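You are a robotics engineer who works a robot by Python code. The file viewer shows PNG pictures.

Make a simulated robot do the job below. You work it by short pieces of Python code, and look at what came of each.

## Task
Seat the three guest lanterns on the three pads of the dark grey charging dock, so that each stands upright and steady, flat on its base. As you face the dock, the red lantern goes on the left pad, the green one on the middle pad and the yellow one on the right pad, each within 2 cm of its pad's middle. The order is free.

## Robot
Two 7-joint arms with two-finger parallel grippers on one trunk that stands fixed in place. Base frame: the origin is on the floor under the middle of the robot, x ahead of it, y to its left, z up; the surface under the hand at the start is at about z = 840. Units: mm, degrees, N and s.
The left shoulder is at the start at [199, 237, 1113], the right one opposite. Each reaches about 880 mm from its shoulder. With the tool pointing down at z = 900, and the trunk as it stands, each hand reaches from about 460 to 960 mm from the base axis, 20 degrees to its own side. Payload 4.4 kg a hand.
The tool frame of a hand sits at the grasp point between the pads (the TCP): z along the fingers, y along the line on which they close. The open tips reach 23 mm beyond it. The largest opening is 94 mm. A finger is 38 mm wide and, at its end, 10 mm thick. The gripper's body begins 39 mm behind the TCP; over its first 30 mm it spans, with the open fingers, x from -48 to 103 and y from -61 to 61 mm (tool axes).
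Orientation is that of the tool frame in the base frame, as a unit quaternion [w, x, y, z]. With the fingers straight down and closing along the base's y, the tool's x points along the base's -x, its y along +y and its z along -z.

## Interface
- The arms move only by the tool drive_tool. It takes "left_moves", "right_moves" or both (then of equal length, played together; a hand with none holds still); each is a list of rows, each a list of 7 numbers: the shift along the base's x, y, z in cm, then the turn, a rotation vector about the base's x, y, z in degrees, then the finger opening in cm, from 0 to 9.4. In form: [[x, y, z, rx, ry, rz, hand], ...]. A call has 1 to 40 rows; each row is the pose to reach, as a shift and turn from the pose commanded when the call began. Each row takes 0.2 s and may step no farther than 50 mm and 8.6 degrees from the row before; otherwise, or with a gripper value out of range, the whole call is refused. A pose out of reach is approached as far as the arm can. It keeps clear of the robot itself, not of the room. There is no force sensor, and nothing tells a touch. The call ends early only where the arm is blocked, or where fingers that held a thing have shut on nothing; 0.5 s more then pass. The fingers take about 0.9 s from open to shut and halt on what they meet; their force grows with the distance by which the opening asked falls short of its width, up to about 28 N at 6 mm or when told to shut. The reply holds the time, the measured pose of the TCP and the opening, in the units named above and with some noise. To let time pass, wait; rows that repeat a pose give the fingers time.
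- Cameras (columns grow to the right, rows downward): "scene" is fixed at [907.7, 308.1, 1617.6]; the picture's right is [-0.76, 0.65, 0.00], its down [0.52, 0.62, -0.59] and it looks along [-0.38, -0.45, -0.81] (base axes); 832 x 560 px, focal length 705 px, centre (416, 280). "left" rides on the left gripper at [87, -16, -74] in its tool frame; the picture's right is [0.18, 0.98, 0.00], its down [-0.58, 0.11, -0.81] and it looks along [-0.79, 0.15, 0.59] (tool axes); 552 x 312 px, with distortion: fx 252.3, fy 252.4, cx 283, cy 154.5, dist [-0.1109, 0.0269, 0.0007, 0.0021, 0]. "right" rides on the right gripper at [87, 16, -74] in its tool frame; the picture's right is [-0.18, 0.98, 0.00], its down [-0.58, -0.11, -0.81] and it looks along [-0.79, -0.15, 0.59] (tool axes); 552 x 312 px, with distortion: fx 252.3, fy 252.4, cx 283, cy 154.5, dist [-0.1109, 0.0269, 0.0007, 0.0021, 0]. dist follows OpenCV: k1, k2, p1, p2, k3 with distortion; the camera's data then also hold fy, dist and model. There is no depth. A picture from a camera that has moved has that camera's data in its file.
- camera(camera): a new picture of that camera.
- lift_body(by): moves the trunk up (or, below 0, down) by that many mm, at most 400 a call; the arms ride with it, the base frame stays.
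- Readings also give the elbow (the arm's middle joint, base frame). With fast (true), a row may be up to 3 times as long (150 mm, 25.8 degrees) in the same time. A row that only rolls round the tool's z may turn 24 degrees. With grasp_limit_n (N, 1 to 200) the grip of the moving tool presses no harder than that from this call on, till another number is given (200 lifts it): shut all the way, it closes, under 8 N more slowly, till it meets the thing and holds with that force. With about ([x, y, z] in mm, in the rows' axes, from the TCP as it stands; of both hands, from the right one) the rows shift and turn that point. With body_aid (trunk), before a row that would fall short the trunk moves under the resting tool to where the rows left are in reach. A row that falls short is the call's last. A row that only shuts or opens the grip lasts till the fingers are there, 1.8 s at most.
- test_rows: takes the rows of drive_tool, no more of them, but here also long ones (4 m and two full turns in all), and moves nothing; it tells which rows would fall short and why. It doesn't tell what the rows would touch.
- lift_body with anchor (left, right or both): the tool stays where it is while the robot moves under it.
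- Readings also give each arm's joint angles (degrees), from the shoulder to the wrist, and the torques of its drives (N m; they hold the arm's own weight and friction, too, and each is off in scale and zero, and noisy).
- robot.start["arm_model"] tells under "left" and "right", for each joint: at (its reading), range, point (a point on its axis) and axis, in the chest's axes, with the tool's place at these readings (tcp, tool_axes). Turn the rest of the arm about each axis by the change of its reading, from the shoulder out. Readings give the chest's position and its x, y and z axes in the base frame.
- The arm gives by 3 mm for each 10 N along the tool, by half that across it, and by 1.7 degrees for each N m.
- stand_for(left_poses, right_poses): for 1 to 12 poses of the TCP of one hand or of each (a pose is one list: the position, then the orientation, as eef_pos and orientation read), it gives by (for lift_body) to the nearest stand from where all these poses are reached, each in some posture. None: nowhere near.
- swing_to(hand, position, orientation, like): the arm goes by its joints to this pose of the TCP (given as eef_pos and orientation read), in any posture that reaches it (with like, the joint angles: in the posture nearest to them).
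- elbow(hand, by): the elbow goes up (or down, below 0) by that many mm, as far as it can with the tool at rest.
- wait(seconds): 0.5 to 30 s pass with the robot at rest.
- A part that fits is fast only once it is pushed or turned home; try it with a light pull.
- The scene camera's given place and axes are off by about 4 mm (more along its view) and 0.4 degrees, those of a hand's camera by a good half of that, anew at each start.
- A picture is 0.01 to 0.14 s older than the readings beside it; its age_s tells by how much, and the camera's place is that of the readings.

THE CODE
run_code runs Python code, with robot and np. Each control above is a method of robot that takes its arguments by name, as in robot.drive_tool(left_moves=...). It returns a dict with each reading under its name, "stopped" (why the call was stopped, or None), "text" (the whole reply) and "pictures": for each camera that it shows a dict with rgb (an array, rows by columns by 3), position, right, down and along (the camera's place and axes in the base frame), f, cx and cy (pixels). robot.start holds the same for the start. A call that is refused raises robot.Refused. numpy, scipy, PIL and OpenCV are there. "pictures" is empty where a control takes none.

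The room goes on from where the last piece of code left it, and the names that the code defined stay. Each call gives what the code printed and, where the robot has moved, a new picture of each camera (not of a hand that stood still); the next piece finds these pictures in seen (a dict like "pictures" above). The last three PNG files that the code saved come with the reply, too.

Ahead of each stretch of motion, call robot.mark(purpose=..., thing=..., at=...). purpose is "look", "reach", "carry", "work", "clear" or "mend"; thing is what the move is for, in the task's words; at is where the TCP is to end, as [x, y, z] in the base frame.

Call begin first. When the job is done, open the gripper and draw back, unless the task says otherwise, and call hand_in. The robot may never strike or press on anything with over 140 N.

Request:
begin()

```text
The code runs in /workdir/runs/start0.
clock: 0.0
left_eef_pos: [632.8, 193.5, 1121.8]
left_orientation: [0.0, -0.001, 1.0, -0.001]
left_width: 94.2
left_joint angles: [101.6, 66.2, -40.2, 109.5, 100.3, -115.2, 68.9]
left_joint torques: [15.69, 12.25, 12.03, 0.02, 0.12, 0.13, -0.07]
left_elbow: [493.8, 471.4, 1130.3]
right_eef_pos: [568.9, -263.3, 1132.9]
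right_orientation: [0.0, 0.0, 1.0, 0.0]
right_width: 94.2
right_joint angles: [92.4, 79.6, -29.1, 120.4, -71.5, 115.2, -112.2]
right_joint torques: [17.17, 10.67, 10.22, -2.95, -0.08, -0.11, 0.15]
right_elbow: [421.4, -536.6, 1140.8]
trunk travel left (down, up): [-118.0, 270.0]
chest position: [151.2, 0.7, 1111.1]
chest axes: [[0.8849, 0.0, -0.4657], [0.0, 1.0, 0.0], [0.4657, 0.0, 0.8849]]
at 0 s; pictures: scene, right, left
```

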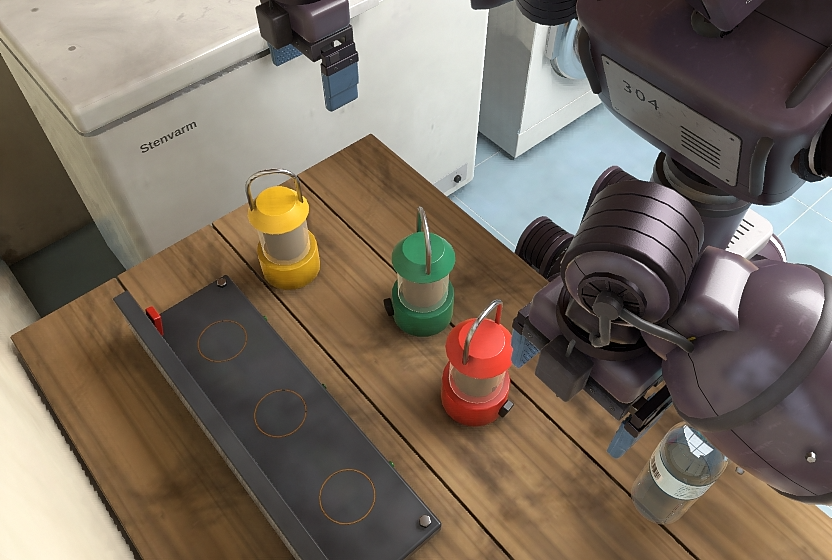

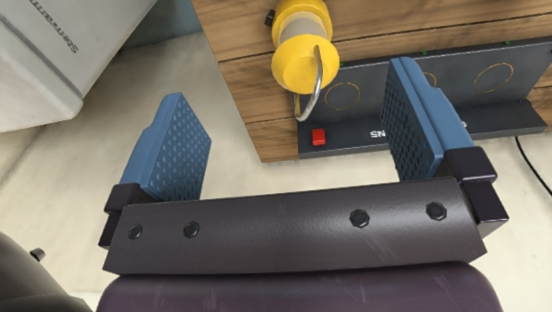

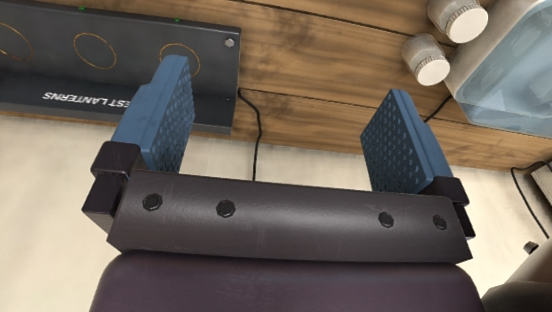

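```python
from PIL import Image
import cv2, json
S=robot.start
print(S.keys())
for k,p in S['pictures'].items():
    print(k,{a:(b if a!='rgb' else b.shape) for a,b in p.items()})
print(S['arm_model'])
def up(rgb,box,s,name):
    im=Image.fromarray(rgb).crop(box); im=im.resize((im.width*s,im.height*s),Image.BICUBIC); im.save(name)
sc=S['pictures']['scene']
up(sc['rgb'],(220,150,540,440),4,'a.png')
up(sc['rgb'],(90,250,470,560),3,'b.png')
up(S['pictures']['right']['rgb'],(200,0,552,180),4,'c.png')
```

```text
dict_keys(['stopped', 'text', 'clock', 'left_eef_pos', 'left_orientation', 'left_width', 'left_joint angles', 'left_joint torques', 'left_elbow', 'right_eef_pos', 'right_orientation', 'right_width', 'right_joint angles', 'right_joint torques', 'right_elbow', 'trunk travel left (down, up)', 'chest position', 'chest axes', 'pictures', 'arm_model'])
scene {'position': array([ 907.7,  308.1, 1617.6]), 'right': array([-0.7627,  0.6467,  0.    ]), 'down': array([ 0.5219,  0.6155, -0.5905]), 'along': array([-0.3819, -0.4504, -0.807 ]), 'f': 704.8, 'cx': 416.0, 'cy': 280.0, 'age_s': 0.102, 'rgb': (560, 832, 3)}
right {'position': array([ 481.5, -246.3, 1206. ]), 'right': array([1.846e-01, 9.828e-01, 2.000e-04]), 'down': array([ 0.5814, -0.1094,  0.8063]), 'along': array([ 0.7924, -0.1487, -0.5916]), 'f': 252.3, 'cx': 283.0, 'cy': 154.5, 'fy': 252.4, 'dist': array([-0.1109,  0.0269,  0.0007,  0.0021,  0.    ]), 'model': 'radial', 'age_s': 0.091, 'rgb': (312, 552, 3)}
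left {'position': array([ 545.5,  178.1, 1194.3]), 'right': array([-1.849e-01,  9.828e-01, -4.000e-04]), 'down': array([0.5813, 0.1097, 0.8063]), 'along': array([ 0.7924,  0.1489, -0.5916]), 'f': 252.3, 'cx': 283.0, 'cy': 154.5, 'fy': 252.4, 'dist': array([-0.1109,  0.0269,  0.0007,  0.0021,  0.    ]), 'model': 'radial', 'age_s': 0.079, 'rgb': (312, 552, 3)}
{'left': {'at': [101.65, 66.24, -40.18, 109.47, 100.29, -115.17, 68.95], 'range': [[-66.0, 170.0], [-23.0, 147.0], [-147.0, 147.0], [2.0, 144.0], [-164.0, 164.0], [-115.0, 115.0], [-172.0, 172.0]], 'point': [[20.0, 170.8, 0.0], [41.4, 237.0, 25.1], [113.5, 313.7, 64.4], [291.9, 471.8, 177.7], [324.6, 391.9, 253.7], [345.9, 193.5, 377.9], [371.5, 193.5, 329.2]], 'axis': [[0.0, -0.9553, -0.2955], [-0.2019, -0.2894, 0.9357], [-0.6418, -0.6825, -0.3496], [0.6955, -0.326, -0.6404], [-0.0907, 0.8442, -0.5282], [-0.8256, -0.3604, -0.4342], [-0.4655, 0.0001, 0.885]], 'slides': [False, False, False, False, False, False, False], 'tcp': [421.3, 193.5, 234.5], 'tool_axes': [[-0.885, -0.0012, -0.4655], [-0.001, 1.0, -0.0006], [0.4655, -0.0001, -0.885]]}, 'right': {'at': [92.43, 79.56, -29.05, 120.38, -71.51, 115.16, -112.19], 'range': [[-66.0, 170.0], [-23.0, 147.0], [-147.0, 147.0], [2.0, 144.0], [-164.0, 164.0], [-115.0, 115.0], [-172.0, 172.0]], 'point': [[20.0, -170.8, 0.0], [41.8, -238.0, 21.8], [93.9, -332.5, 53.3], [227.7, -537.6, 151.7], [258.3, -460.2, 231.2], [282.9, -263.3, 357.0], [308.5, -263.3, 308.4]], 'axis': [[0.0, -0.9553, 0.2955], [0.0423, -0.2953, -0.9545], [0.4633, -0.8406, 0.2806], [-0.7944, -0.2536, 0.5519], [0.1046, 0.838, 0.5356], [-0.8194, 0.3778, -0.4311], [0.4657, 0.0001, -0.885]], 'slides': [False, False, False, False, False, False, False], 'tcp': [358.3, -263.3, 213.7], 'tool_axes': [[-0.885, 0.0002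, -0.4657], [0.0001, 1.0, 0.0001], [0.4657, 0.0001, -0.885]]}}
at 0 s; pictures: a.png, b.png, c.png
```

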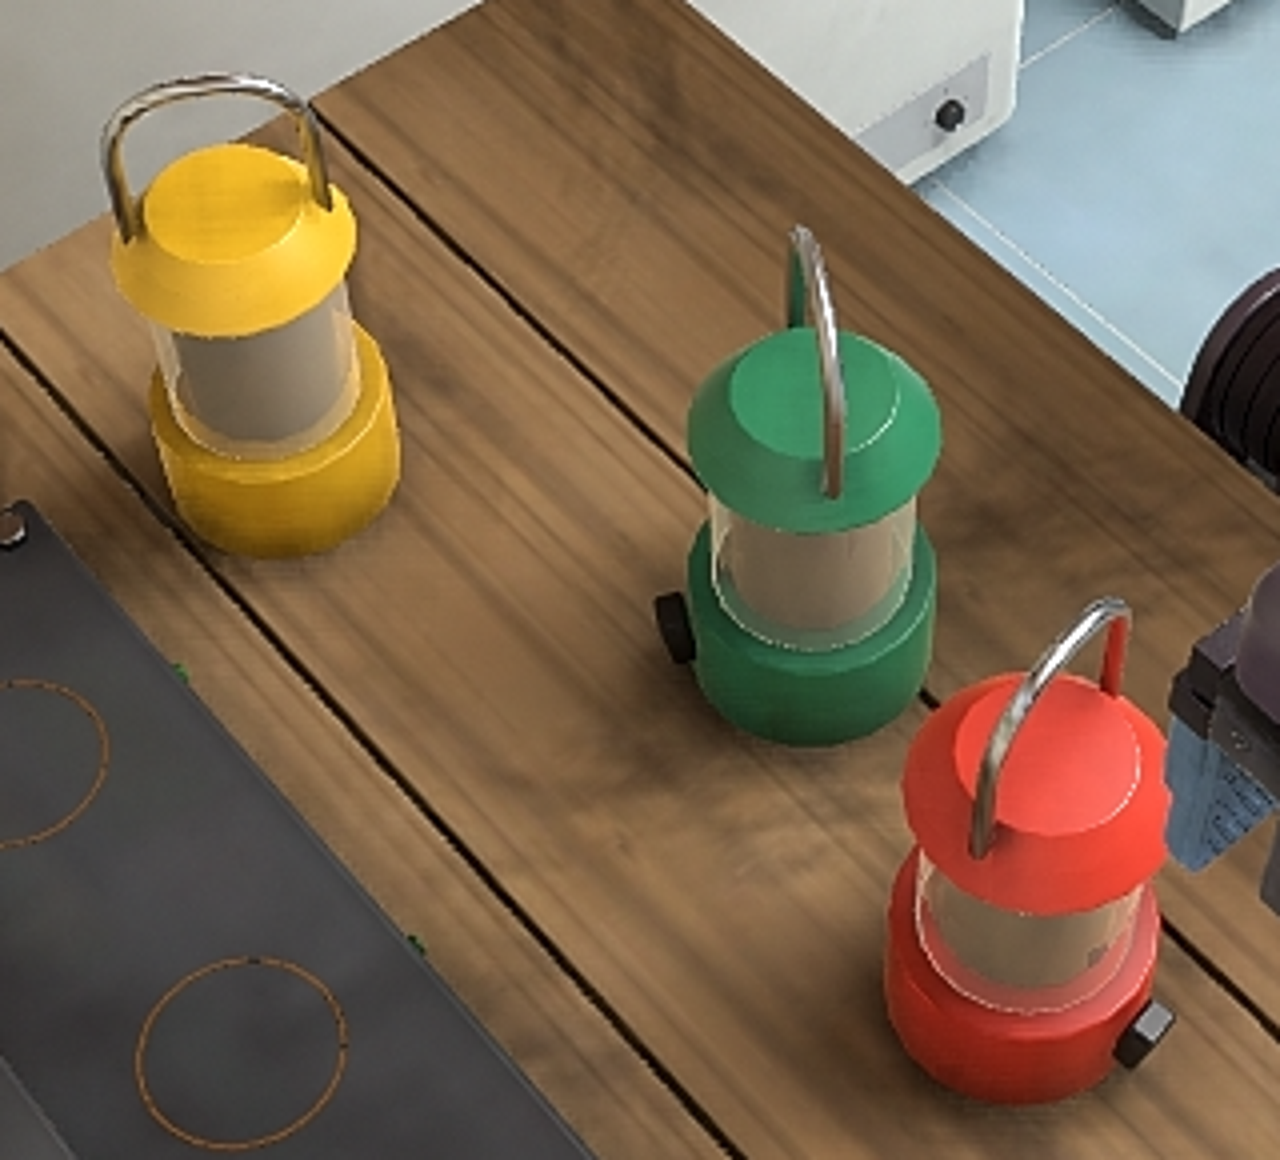

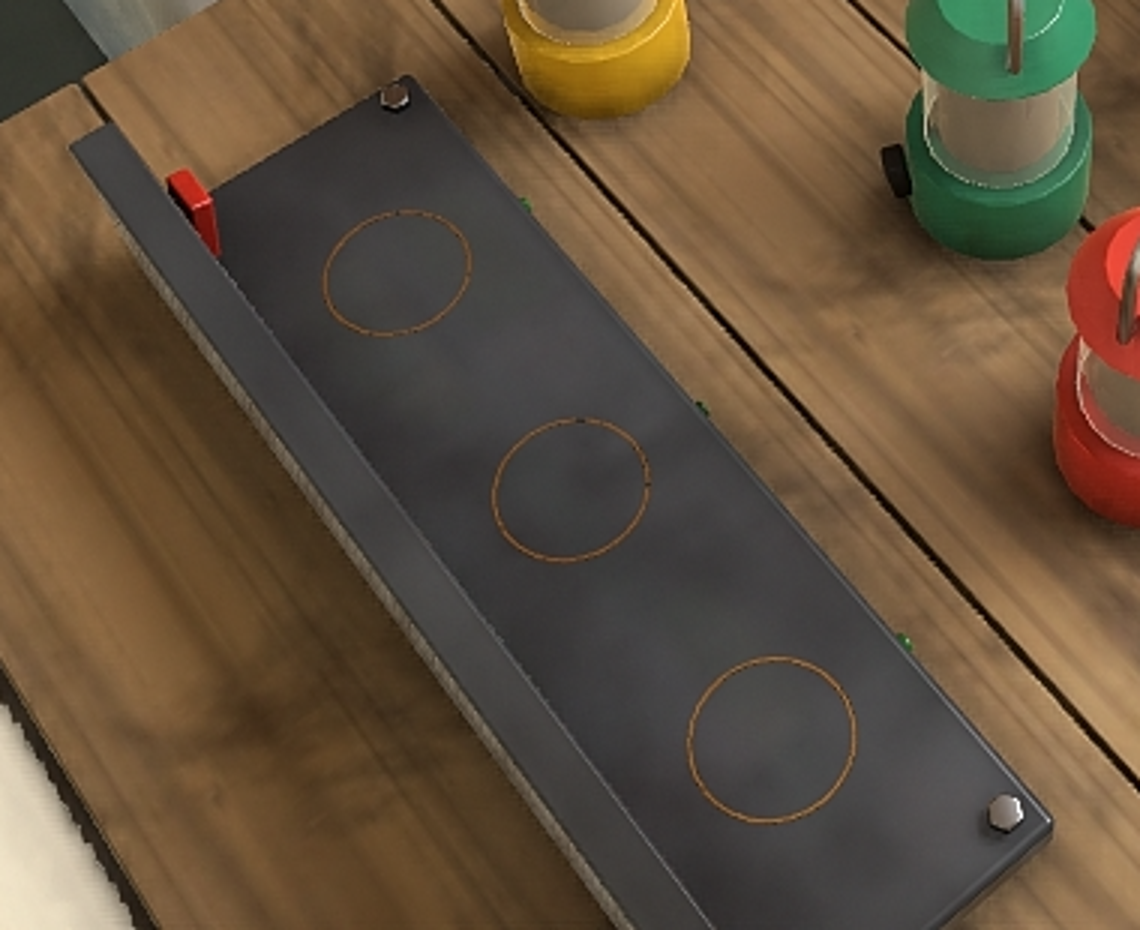

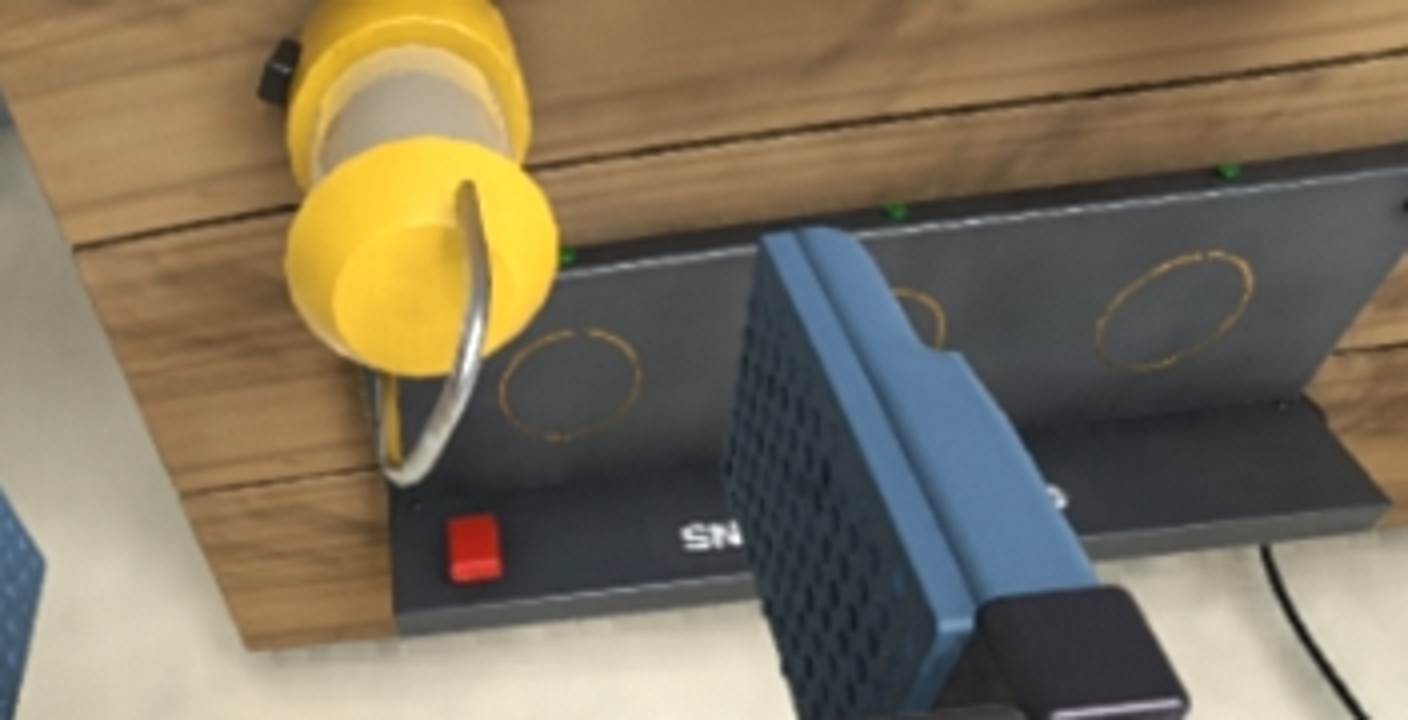

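```python
def ray(c,u,v):
    if 'dist' in c:
        K=np.array([[c['f'],0,c['cx']],[0,c['fy'],c['cy']],[0,0,1]])
        x,y=cv2.undistortPointsIter(np.array([[[u,v]]],float),K,np.array(c['dist']),None,None,(3,50,1e-9))[0,0]
    else:
        x,y=(u-c['cx'])/c['f'],(v-c['cy'])/c['f']
    d=x*np.array(c['right'])+y*np.array(c['down'])+np.array(c['along'])
    return np.array(c['position']),d/np.linalg.norm(d)
def onz(c,u,v,z):
    o,d=ray(c,u,v); return o+d*(z-o[2])/d[2]
def proj(c,P):
    P=np.atleast_2d(P)-c['position']
    X=np.stack([P@c['right'],P@c['down'],P@c['along']],1)
    x,y=X[:,0]/X[:,2],X[:,1]/X[:,2]
    if 'dist' in c:
        k1,k2,p1,p2,k3=c['dist']; r2=x*x+y*y; k=1+k1*r2+k2*r2*r2+k3*r2**3
        x,y=x*k+2*p1*x*y+p2*(r2+2*x*x),y*k+p1*(r2+2*y*y)+2*p2*x*y
        return np.stack([c['f']*x+c['cx'],c['fy']*y+c['cy']],1)
    return np.stack([c['f']*x+c['cx'],c['f']*y+c['cy']],1)
def tri(*obs):
    A=np.zeros((3,3));b=np.zeros(3);R=[]
    for c,u,v in obs:
        o,d=ray(c,u,v);M=np.eye(3)-np.outer(d,d);A+=M;b+=M@o;R.append((o,M))
    p=np.linalg.solve(A,b)
    return p.round(1),[round(float(np.linalg.norm(M@(p-o))),1) for o,M in R]
P0=S['pictures']; sc,rc,lc=P0['scene'],P0['right'],P0['left']
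def A(x,y): return (220+(x+.5)/4-.5,150+(y+.5)/4-.5)
def B(x,y): return (90+(x+.5)/3-.5,250+(y+.5)/3-.5)
def C(x,y): return (200+(x+.5)/4-.5,(y+.5)/4-.5)
print('right pad',tri((sc,*B(397,273)),(rc,*C(570,384))))
print('left pad',tri((sc,*B(772,740)),(rc,*C(1174,310))))
print('mid pad',tri((sc,*B(571,490)),(lc,94.5,50.5)))
print('bolt L',tri((sc,*B(1006,811)),(lc,229.5,42.5)))
print('led',tri((sc,*B(525,205)),(rc,*C(567,257))),tri((sc,*B(702,408)),(rc,*C(897,211))),tri((sc,*B(905,641)),(rc,*C(1229,171))))
print('yellow top',tri((sc,*A(226,203)),(rc,*C(412,300))))
print('yellow bail foot',tri((sc,*A(322,205)),(rc,*C(467,185))))
print('table corner',tri((sc,11,338),(rc,*C(248,650))))
print('back top corner', tri((sc,*B(70,148)),(rc,*C(400,636))),tri((sc,*B(112,122)),(rc,*C(397,612))))
up(lc['rgb'],(0,0,280,160),4,'a.png')
```

```text
right pad (array([ 794.2, -198.9,  858.5]), [2.2, 2.2])
left pad (array([792.3,  61.8, 860.4]), [3.7, 3.7])
mid pad (array([793.5, -76.5, 847.9]), [0.1, 0.1])
bolt L (array([745.9, 134.8, 856.2]), [2.3, 2.3])
led (array([ 732.9, -198.4,  850.6]), [2.1, 2.1]) (array([731.5, -68.5, 851.7]), [2.9, 2.9]) (array([730.5,  60.7, 852.4]), [3.0, 3.0])
yellow top (array([ 654.3, -257.2,  970.7]), [1.1, 1.1])
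yellow bail foot (array([ 627.9, -240.6,  963.9]), [3.6, 3.6])
table corner (array([ 999. , -398.8,  835.4]), [1.3, 1.3])
back top corner (array([ 874. , -288. ,  927.6]), [0.6, 0.6]) (array([ 855.2, -287.5,  928. ]), [1.4, 1.4])
at 0 s; pictures: a.png
```

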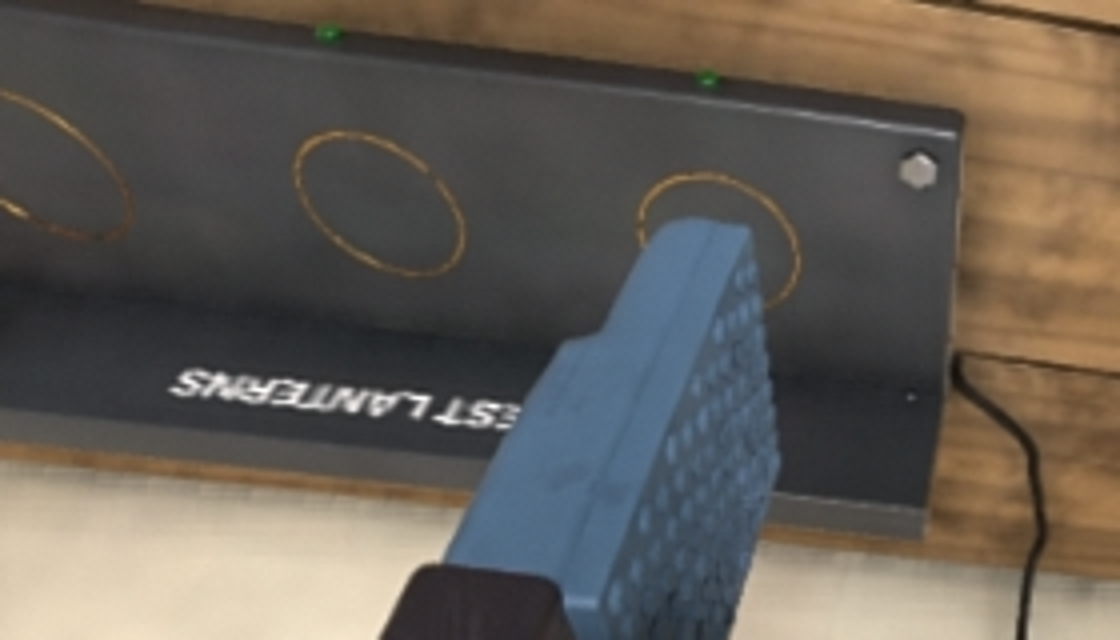

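```python
for z in (966,970):
    print(z,[onz(sc,*A(*p),z).round(1) for p in [(226,203),(814,393),(1048,754)]])
feet={'y':[(130,238),(322,205)],'g':[(832,493),(797,322)],'r':[(981,852),(1112,695)]}
for k,(a,b) in feet.items():
    pa,pb=onz(sc,*A(*a),961),onz(sc,*A(*b),961)
    d=pa-pb
    print(k,pa.round(1),pb.round(1),((pa+pb)/2).round(1),np.linalg.norm(d),np.degrees(np.arctan2(d[1],d[0])))
ims=[robot.camera(camera='scene')['pictures']['scene']['rgb'].astype(float) for i in range(6)]
scm=np.mean(ims,0).round().astype(np.uint8)
up(scm,(235,160,335,300),8,'a.png');up(scm,(375,200,475,345),8,'b.png');up(scm,(430,290,530,435),8,'c.png')
```

```text
966 [array([ 652.9, -262.5,  966. ]), array([562.4, -86.1, 966. ]), array([595.6,  49.6, 966. ])]
970 [array([ 654.5, -259. ,  970. ]), array([564.5, -83.7, 970. ]), array([597.5,  51.2, 970. ])]
y [ 681.9 -273.9  961. ] [ 628.4 -246.7  961. ] [ 655.2 -260.3  961. ] 60.088381383332305 -26.941119474913453
g [580.  -57.4 961. ] [ 545.6 -113.5  961. ] [562.8 -85.5 961. ] 65.73763666330959 58.471654684587946
r [627.7  58.3 961. ] [566.6  45.2 961. ] [597.2  51.8 961. ] 62.5118240836335 12.033354830070618
at 0 s; pictures: a.png, b.png, c.png
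```

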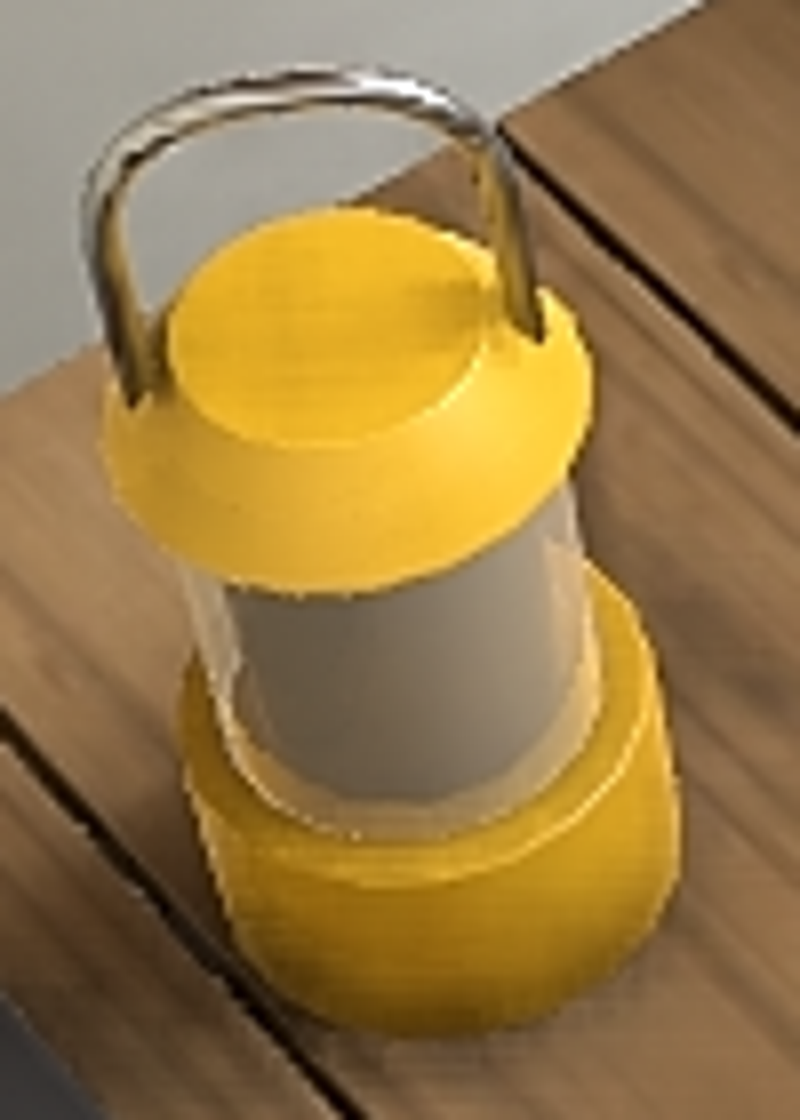

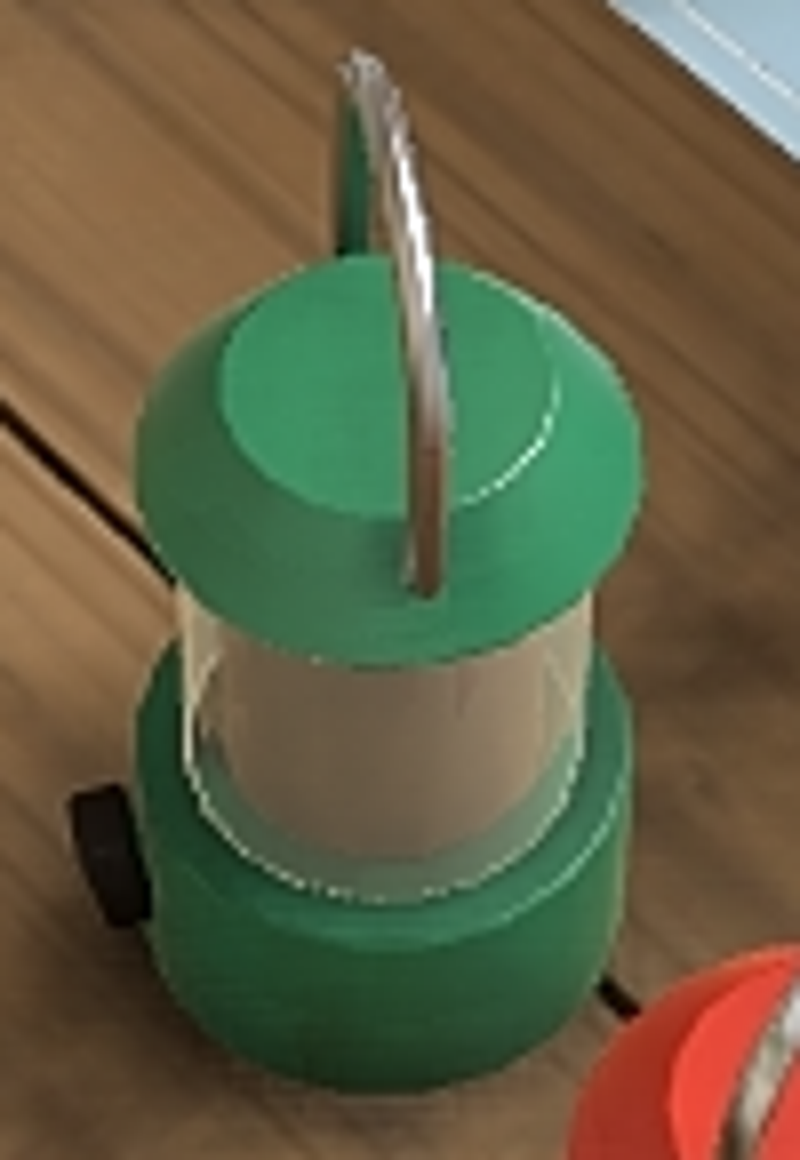

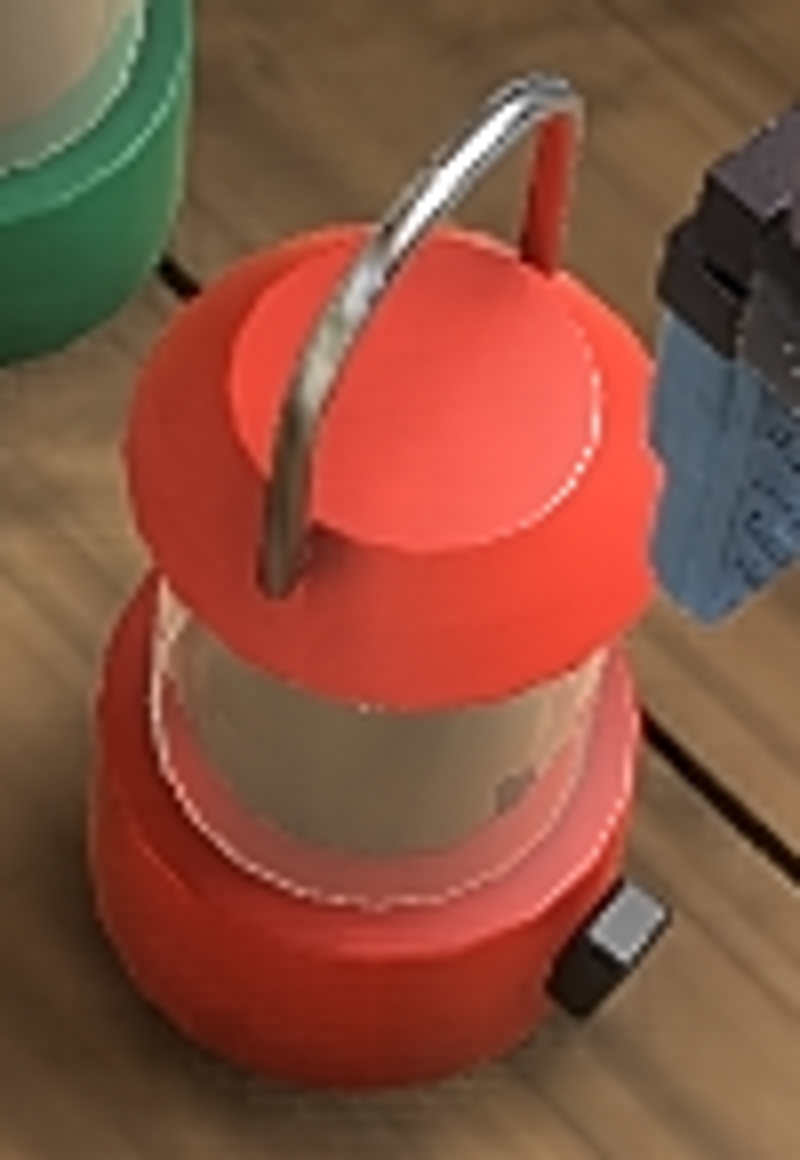

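```python
from scipy.optimize import least_squares
from scipy.spatial.transform import Rotation as Rot
def T(o,s,pts): return np.array([[o[0]+(x+.5)/s-.5,o[1]+(y+.5)/s-.5] for x,y in pts])
oy,og,orr=(235,160),(375,200),(430,290)
OBS=[
('y','top',sc,T(oy,8,[(168,340),(200,262),(270,218),(350,207),(440,232),(487,335),(450,395),(380,437),(300,447),(215,418)])),
('y','rim',sc,T(oy,8,[(103,440),(130,520),(220,582),(320,597),(440,572),(540,495),(592,385),(570,310)])),
('y','bot',sc,T(oy,8,[(290,995),(350,1025),(430,1037),(520,1020),(600,975)])),
('y','sh',sc,T(oy,8,[(330,878),(400,886),(480,872),(560,838),(630,768),(653,700)])),
('y','bail',sc,T(oy,8,[(140,390),(120,310),(103,230),(120,165),(190,112),(260,92),(340,87),(420,100),(480,140),(505,210),(522,320)])),
('g','top',sc,T(og,8,[(219,385),(250,305),(320,262),(480,275),(545,335),(556,400),(520,470),(470,500),(380,517),(270,480)])),
('g','rim',sc,T(og,8,[(135,470),(170,570),(260,640),(390,667),(510,642),(605,570),(644,460),(610,355),(165,370)])),
('g','bot',sc,T(og,8,[(200,1010),(280,1070),(385,1093),(490,1072),(570,1015)])),
('g','sh',sc,T(og,8,[(290,930),(380,948),(480,925),(560,875),(610,810)])),
('g','bail',sc,T(og,8,[(427,585),(430,500),(430,400),(418,280),(398,170),(372,85),(355,130),(352,240)])),
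('r','top',sc,T(orr,8,[(229,380),(262,290),(330,240),(480,238),(565,305),(598,400),(570,480),(500,535),(420,550),(335,530)])),
('r','rim',sc,T(orr,8,[(124,455),(160,580),(250,668),(400,710),(530,690),(620,630),(160,335)])),
('r','bot',sc,T(orr,8,[(150,985),(240,1060),(350,1090),(450,1078),(530,1035)])),
('r','sh',sc,T(orr,8,[(270,935),(380,958),(480,940),(560,890),(620,810),(637,740)])),
('r','bail',sc,T(orr,8,[(279,585),(290,480),(310,380),(365,280),(430,195),(490,125),(540,93),(557,140),(540,255)])),
('y','top',rc,T((200,0),4,[(333,300),(355,252),(410,226),(350,350),(405,376),(450,370)])),
('y','rim',rc,T((200,0),4,[(287,265),(310,198),(365,150),(430,136),(495,153),(545,200),(558,255),(535,315)])),
('y','sh',rc,T((200,0),4,[(320,65),(365,28),(420,17),(480,40),(515,90)])),
('y','bail',rc,T((200,0),4,[(467,190),(475,250),(477,310),(463,380),(435,440),(403,475),(388,440),(386,390)])),
]
th=np.linspace(0,2*np.pi,361)
names=['r1','z1','r2','z2','r3','z3','r4','z0','w','zs','zt']
g0=dict(r1=23,z1=970,r2=37,z2=952,r3=38,z3=880,r4=40,z0=838,w=30,zs=995,zt=1015)
def curve(kind,L,g,dz=0):
    x,y,a=L[:3]
    if kind=='bail':
        t=np.linspace(0,np.pi,120)
        s=np.r_[np.full(50,g['w']),g['w']*np.cos(t),np.full(50,-g['w'])]
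        z=np.r_[np.linspace(g['z2']+6,g['zs'],50),g['zs']+(g['zt']-g['zs'])*np.sin(t),np.linspace(g['zs'],g['z2']+6,50)]
        return np.stack([x+s*np.cos(np.radians(a)),y+s*np.sin(np.radians(a)),z+dz],1)
    r,z={'top':('r1','z1'),'rim':('r2','z2'),'sh':('r3','z3'),'bot':('r4','z0')}[kind]
    return np.stack([x+g[r]*np.cos(th),y+g[r]*np.sin(th),np.full_like(th,g[z]+dz)],1)
def pdist(q,pts):
    a=q[:-1];d=q[1:]-a;out=[]
    for p in pts:
        t=np.clip(((p-a)*d).sum(1)/((d*d).sum(1)+1e-12),0,1);e=p-(a+t[:,None]*d);n=np.linalg.norm(e,axis=1);i=n.argmin()
        out.append(n[i]*np.sign(d[i,0]*e[i,1]-d[i,1]*e[i,0]+1e-15))
    return np.array(out)
def adj(c,e):
    # e: 3 shift + 3 rotation (deg), camera axes
    M=np.stack([c['right'],c['down'],c['along']],1); M2=M@Rot.from_rotvec(np.radians(e[3:])).as_matrix()
    c2=dict(c);c2['position']=c['position']+M@e[:3];c2['right'],c2['down'],c2['along']=M2.T;return c2
RINGS=[(2,sc,T((90,250),3,[(324,285),(345,238),(400,212),(450,222),(471,262),(445,312),(385,335),(340,320)])),
(1,sc,T((90,250),3,[(493,497),(520,442),(582,419),(630,438),(649,483),(622,538),(562,561),(512,542)])),
(0,sc,T((90,250),3,[(689,742),(715,682),(775,657),(832,680),(855,738),(830,797),(768,823),(712,800)])),
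(2,rc,T((200,0),4,[(501,390),(525,347),(600,332),(639,375),(615,420),(558,438),(515,422)])),
(0,rc,T((200,0),4,[(1097,335),(1130,285),(1210,254),(1251,283),(1220,335),(1140,368)])),
(1,lc,T((0,0),4,[(296,170),(345,133),(420,165),(463,235),(420,274),(335,240)])),
(0,lc,T((0,0),4,[(641,225),(660,185),(705,175),(770,205),(797,260),(780,297)])),
(2,lc,T((0,0),4,[(10,95),(80,135),(130,205),(90,237),(20,213)])),]
def unpack(v):
    L={'r':v[0:3],'g':v[3:6],'y':v[6:9]};g=dict(zip(names,v[9:20]));D=v[20:26];E={'scene':v[26:32],'right':v[32:38],'left':v[38:44]}
    return L,g,D,E
def padc(D,i): 
    s=(1-i)*D[4]; return np.array([D[0]-s*np.sin(np.radians(D[3])),D[1]+s*np.cos(np.radians(D[3])),D[2]])
sc['name']='scene';rc['name']='right';lc['name']='left'
def res(v):
    L,g,D,E=unpack(v);r=[]
    for k,kind,c,pts in OBS: r.append(pdist(proj(adj(c,E[c['name']]),curve(kind,L[k],g)),pts)/0.5)
    for i,c,pts in RINGS:
        q=padc(D,i)+D[5]*np.stack([np.cos(th),np.sin(th),0*th],1)
        r.append(pdist(proj(adj(c,E[c['name']]),q),pts)/0.4)
    r.append(E['scene']/np.array([3,3,5,.3,.3,.3]));r.append(E['right']/np.array([1.7,1.7,2.5,.2,.2,.2]));r.append(E['left']/np.array([1.7,1.7,2.5,.2,.2,.2]))
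    r.append([(g['z0']-840)/5])
    return np.concatenate(r)
v0=np.r_[597,51,12,564,-84,58,655,-259,-27,[g0[n] for n in names],793,-69,856,0,130,30,np.zeros(18)]
F=least_squares(res,v0,loss='soft_l1',x_scale=1.0)
L,g,D,E=unpack(F.x);sd=np.sqrt(np.diag(np.linalg.inv(F.jac.T@F.jac)))
np.set_printoptions(precision=2,suppress=True)
print(L,{k:round(x,1) for k,x in g.items()},D,E,np.sqrt(np.mean(F.fun**2)),sd,sep='\n')
```

```text
{'r': array([594.52,  55.89,  11.51]), 'g': array([560.55, -78.98,  60.01]), 'y': array([ 651.01, -253.72,  -28.76])}
{'r1': np.float64(24.9), 'z1': np.float64(975.1), 'r2': np.float64(38.3), 'z2': np.float64(956.2), 'r3': np.float64(38.4), 'z3': np.float64(882.3), 'r4': np.float64(39.6), 'z0': np.float64(841.5), 'w': np.float64(29.9), 'zs': np.float64(1002.2), 'zt': np.float64(1026.2)}
[789.88 -69.03 859.63   0.05 130.16  30.34]
{'scene': array([ 7.14, -0.34, -1.58,  0.07, -0.09,  0.11]), 'right': array([-0.34, -1.2 ,  1.75,  0.11, -0.08, -0.02]), 'left': array([-0.42,  1.39,  0.21, -0.15,  0.  ,  0.01])}
0.664015219958135
[2.08 1.47 0.57 2.04 1.43 0.55 2.17 1.75 0.6  0.18 2.21 0.26 2.28 0.57
 2.71 1.03 2.93 0.34 2.69 2.07 2.49 1.53 2.72 0.16 0.68 0.18 2.78 2.36
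 3.63 0.16 0.15 0.14 1.65 1.81 2.11 0.17 0.16 0.13 1.57 1.96 2.02 0.24
 0.17 0.14]
at 0 s; pictures: none, as the robot has not moved
```

```python
cmd={'left':dict(p=np.array(S['left_eef_pos'],float),yaw=0.,w=9.4),'right':dict(p=np.array(S['right_eef_pos'],float),yaw=0.,w=9.4)}
def row(h,p,yaw,w):
    d=(np.array(p,float)-cmd[h]['p'])/10
    return [float(d[0]),float(d[1]),float(d[2]),0.,0.,float(yaw-cmd[h]['yaw']),float(w)]
pads={k:padc(D,i) for i,k in enumerate('rgy')};print(pads)
def seq(h,k,yaw2=None):
    x,y,a=L[k];px,py,_=pads[k];b=a if yaw2 is None else yaw2
    return [row(h,(x,y,1075),a,5),row(h,(x,y,1016),a,5),row(h,(x,y,1065),a,5),row(h,(px,py,1065),b,5),row(h,(px,py,1034),b,5),row(h,(px,py,1100),b,5)]
print(robot.test_rows(right_moves=seq('right','y')+seq('right','g'))['text'])
print(robot.test_rows(left_moves=seq('left','r'))['text'])
```

```text
{'r': array([789.76,  61.13, 859.63]), 'g': array([789.88, -69.03, 859.63]), 'y': array([ 790.  , -199.19,  859.63])}
right hand would fall short: row 10, 11, 12 (row 10: joint 7 at its end (1 is at the shoulder); short by 80.0 mm and 0.0 degrees; another posture of the arm reaches the last pose; with body_aid the robot looks for a place from which the rows are in reach)
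every row is in reach
at 0 s; pictures: scene
```

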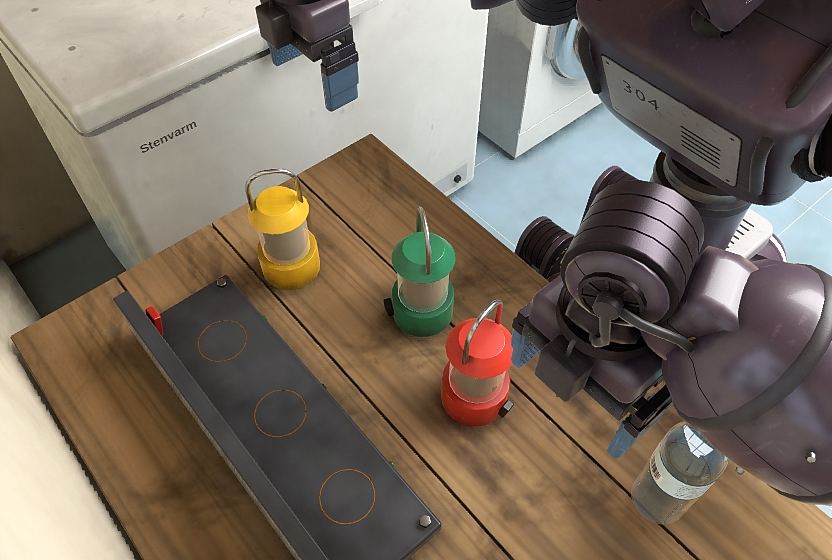

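```python
for b in (45,40,35):
    print(b,robot.test_rows(right_moves=seq('right','y')+seq('right','g',b))['text'])
x,y,a=L['g']
for a2 in (65,70): print(a2,robot.test_rows(right_moves=seq('right','y')+[row('right',(x,y,1075),a2,5),row('right',(x,y,1016),a2,5)])['text'])
print('left g',robot.test_rows(left_moves=seq('left','r')+seq('left','g'))['text'])
```

```text
45 every row is in reach
40 every row is in reach
35 every row is in reach
65 every row is in reach
70 every row is in reach
left g every row is in reach
at 0 s; pictures: scene
```

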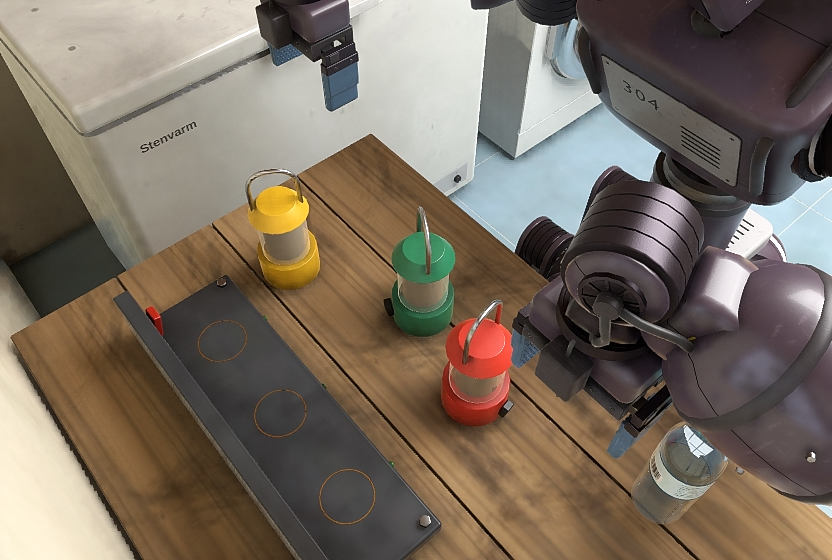

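```python
from scipy.interpolate import BSpline
def plan(h,ctrl,yaw=None,w=None,n=None,v=130.,turn=(0,1)):
    c=cmd[h];yaw=c['yaw'] if yaw is None else yaw;w=c['w'] if w is None else w
    P=np.array([c['p']]+[np.array(q,float) for q in ctrl]);k=min(2,len(P)-1)
    kn=np.r_[np.zeros(k),np.linspace(0,1,len(P)-k+1),np.ones(k)]
    Q=BSpline(kn,P,k)(np.linspace(0,1,600));s=np.r_[0,np.cumsum(np.linalg.norm(np.diff(Q,axis=0),axis=1))]
    if n is None: n=int(max(4,np.ceil(s[-1]/v/0.2),np.ceil(abs(yaw-c['yaw'])/5.2/(turn[1]-turn[0]))))
    out=[]
    for i in range(1,n+1):
        f=0.5-0.5*np.cos(np.pi*i/n);p=[np.interp(f*s[-1],s,Q[:,j]) for j in range(3)]
        ft=np.clip((f-turn[0])/(turn[1]-turn[0]),0,1)
        out.append((np.array(p),c['yaw']+ft*(yaw-c['yaw']),c['w']+f*(w-c['w'])))
    return out
def play(h,pl,**kw):
    global last
    r=robot.drive_tool(**{h+'_moves':[row(h,*q) for q in pl]},**kw);last=r
    cmd[h]=dict(p=np.array(pl[-1][0]),yaw=pl[-1][1],w=pl[-1][2])
    q=r[h+'_orientation'];M=Rot.from_quat([q[1],q[2],q[3],q[0]]).as_matrix()
    print('stopped',r['stopped'],'cmd',cmd[h]['p'],'pos',r[h+'_eef_pos'],'yaw',round(np.degrees(np.arctan2(-M[1,0],-M[0,0])),1),'z',M[:,2].round(3),'w',r[h+'_width'],'\n q',r[h+'_joint angles'],'tq',r[h+'_joint torques'],'t',r['clock'])
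    return r
def overlay(c,items,name,s=3,box=None,e=None):
    box=box or (0,0,c['rgb'].shape[1],c['rgb'].shape[0])
    im=Image.fromarray(c['rgb']).crop(box);im=np.array(im.resize((im.width*s,im.height*s),Image.BICUBIC))
    c2=adj(c,e) if e is not None else c
    for Q in items:
        Q=Q[(Q-c2['position'])@c2['along']>15]
        if len(Q)==0: continue
        for u,v in proj(c2,Q[::4]):
            if abs(u)<3000 and abs(v)<3000: cv2.circle(im,(int(round((u-box[0]+.5)*s-.5)),int(round((v-box[1]+.5)*s-.5))),1,(255,0,255),-1)
    Image.fromarray(im).save(name)
def model(l,dz=0): return [curve(k,l,g,dz) for k in ('top','rim','sh','bot','bail')]
def rings(): return [padc(D,i)+D[5]*np.stack([np.cos(th),np.sin(th),0*th],1) for i in range(3)]
x,y,a=L['y']
robot.mark(purpose='reach',thing='yellow lantern',at=[round(x),round(y),1017])
r=play('right',plan('right',[(x,y,1125),(x,y,1068)],yaw=a,w=5.5))
c=robot.camera(camera='right')['pictures']['right'];cy1=c
overlay(c,model(L['y'])+rings(),'a.png',e=E['right'])
```

```text
stopped None cmd [ 651.01 -253.72 1068.  ] pos [650.3, -253.9, 1069.1] yaw -29.0 z [-0.  0. -1.] w 55.3 
 q [102.0, 78.6, -53.6, 110.2, -79.7, 101.5, -93.5] tq [20.01, 9.12, 11.69, -2.18, -0.14, -0.06, -0.02] t 1.7
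at 2 s; pictures: scene, right, a.png
```

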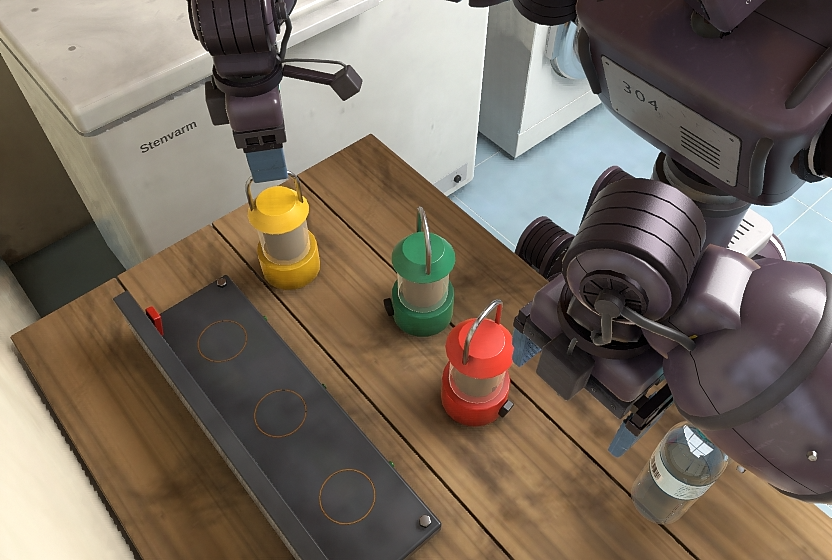

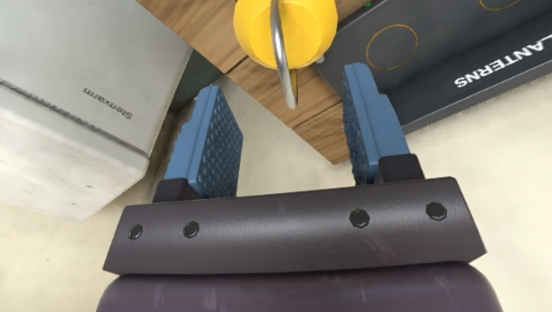

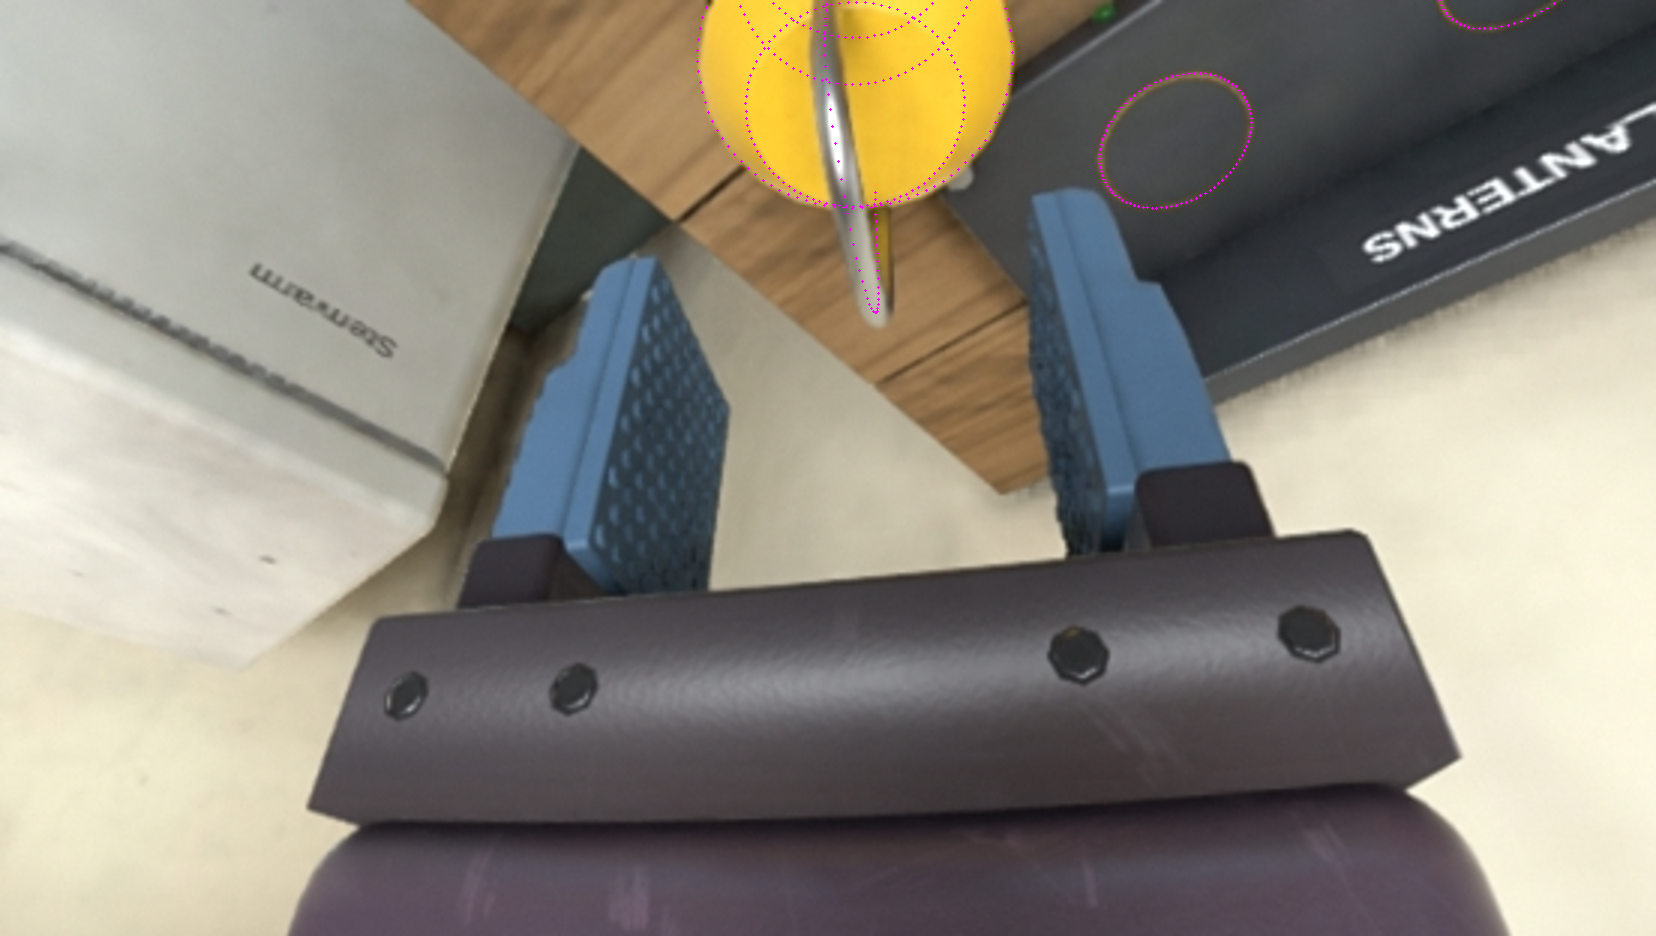

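```python
def toolframe(r,h):
    q=r[h+'_orientation'];return np.array(r[h+'_eef_pos']),Rot.from_quat([q[1],q[2],q[3],q[0]]).as_matrix()
p,M=toolframe(last,'right')
for e in (np.zeros(6),E['right']):
    c2=adj(cy1,e)
    print([ (M.T@(onz(c2,u,v,p[2]-23)-p)).round(1) for u,v in T((0,0),3,[(655,258),(729,408),(1032,197),(1030,365)])])
```

```text
[array([ 18.5, -27.8,  23. ]), array([-18.7, -27.4,  22.9]), array([18.7, 30.7, 23.1]), array([-17.3,  30.4,  23. ])]
[array([ 19.6, -27.4,  23. ]), array([-16.7, -27. ,  22.9]), array([19.8, 29.8, 23.1]), array([-15.3,  29.4,  23. ])]
at 2 s; pictures: none, as the robot has not moved
```

```python
off=M@np.array([-1.2,-1.0,0]);gy=np.array([L['y'][0]+off[0],L['y'][1]+off[1],1018.])
pl=plan('right',[gy],w=3.5,n=5);pl+= [(gy,pl[-1][1],0.)]
r=play('right',pl)
c=robot.camera(camera='right')['pictures']['right'];cy2=c
overlay(c,model(L['y'])+rings(),'a.png',e=E['right'])
```

```text
stopped None cmd [ 651.57 -255.18 1018.  ] pos [650.6, -256.5, 1018.0] yaw -29.0 z [-0.  0. -1.] w 5.6 
 q [96.9, 78.4, -54.9, 111.6, -83.7, 96.9, -94.1] tq [20.07, 10.53, 11.97, -1.38, -0.08, -0.14, 0.15] t 3.8
at 4 s; pictures: scene, right, a.png
```

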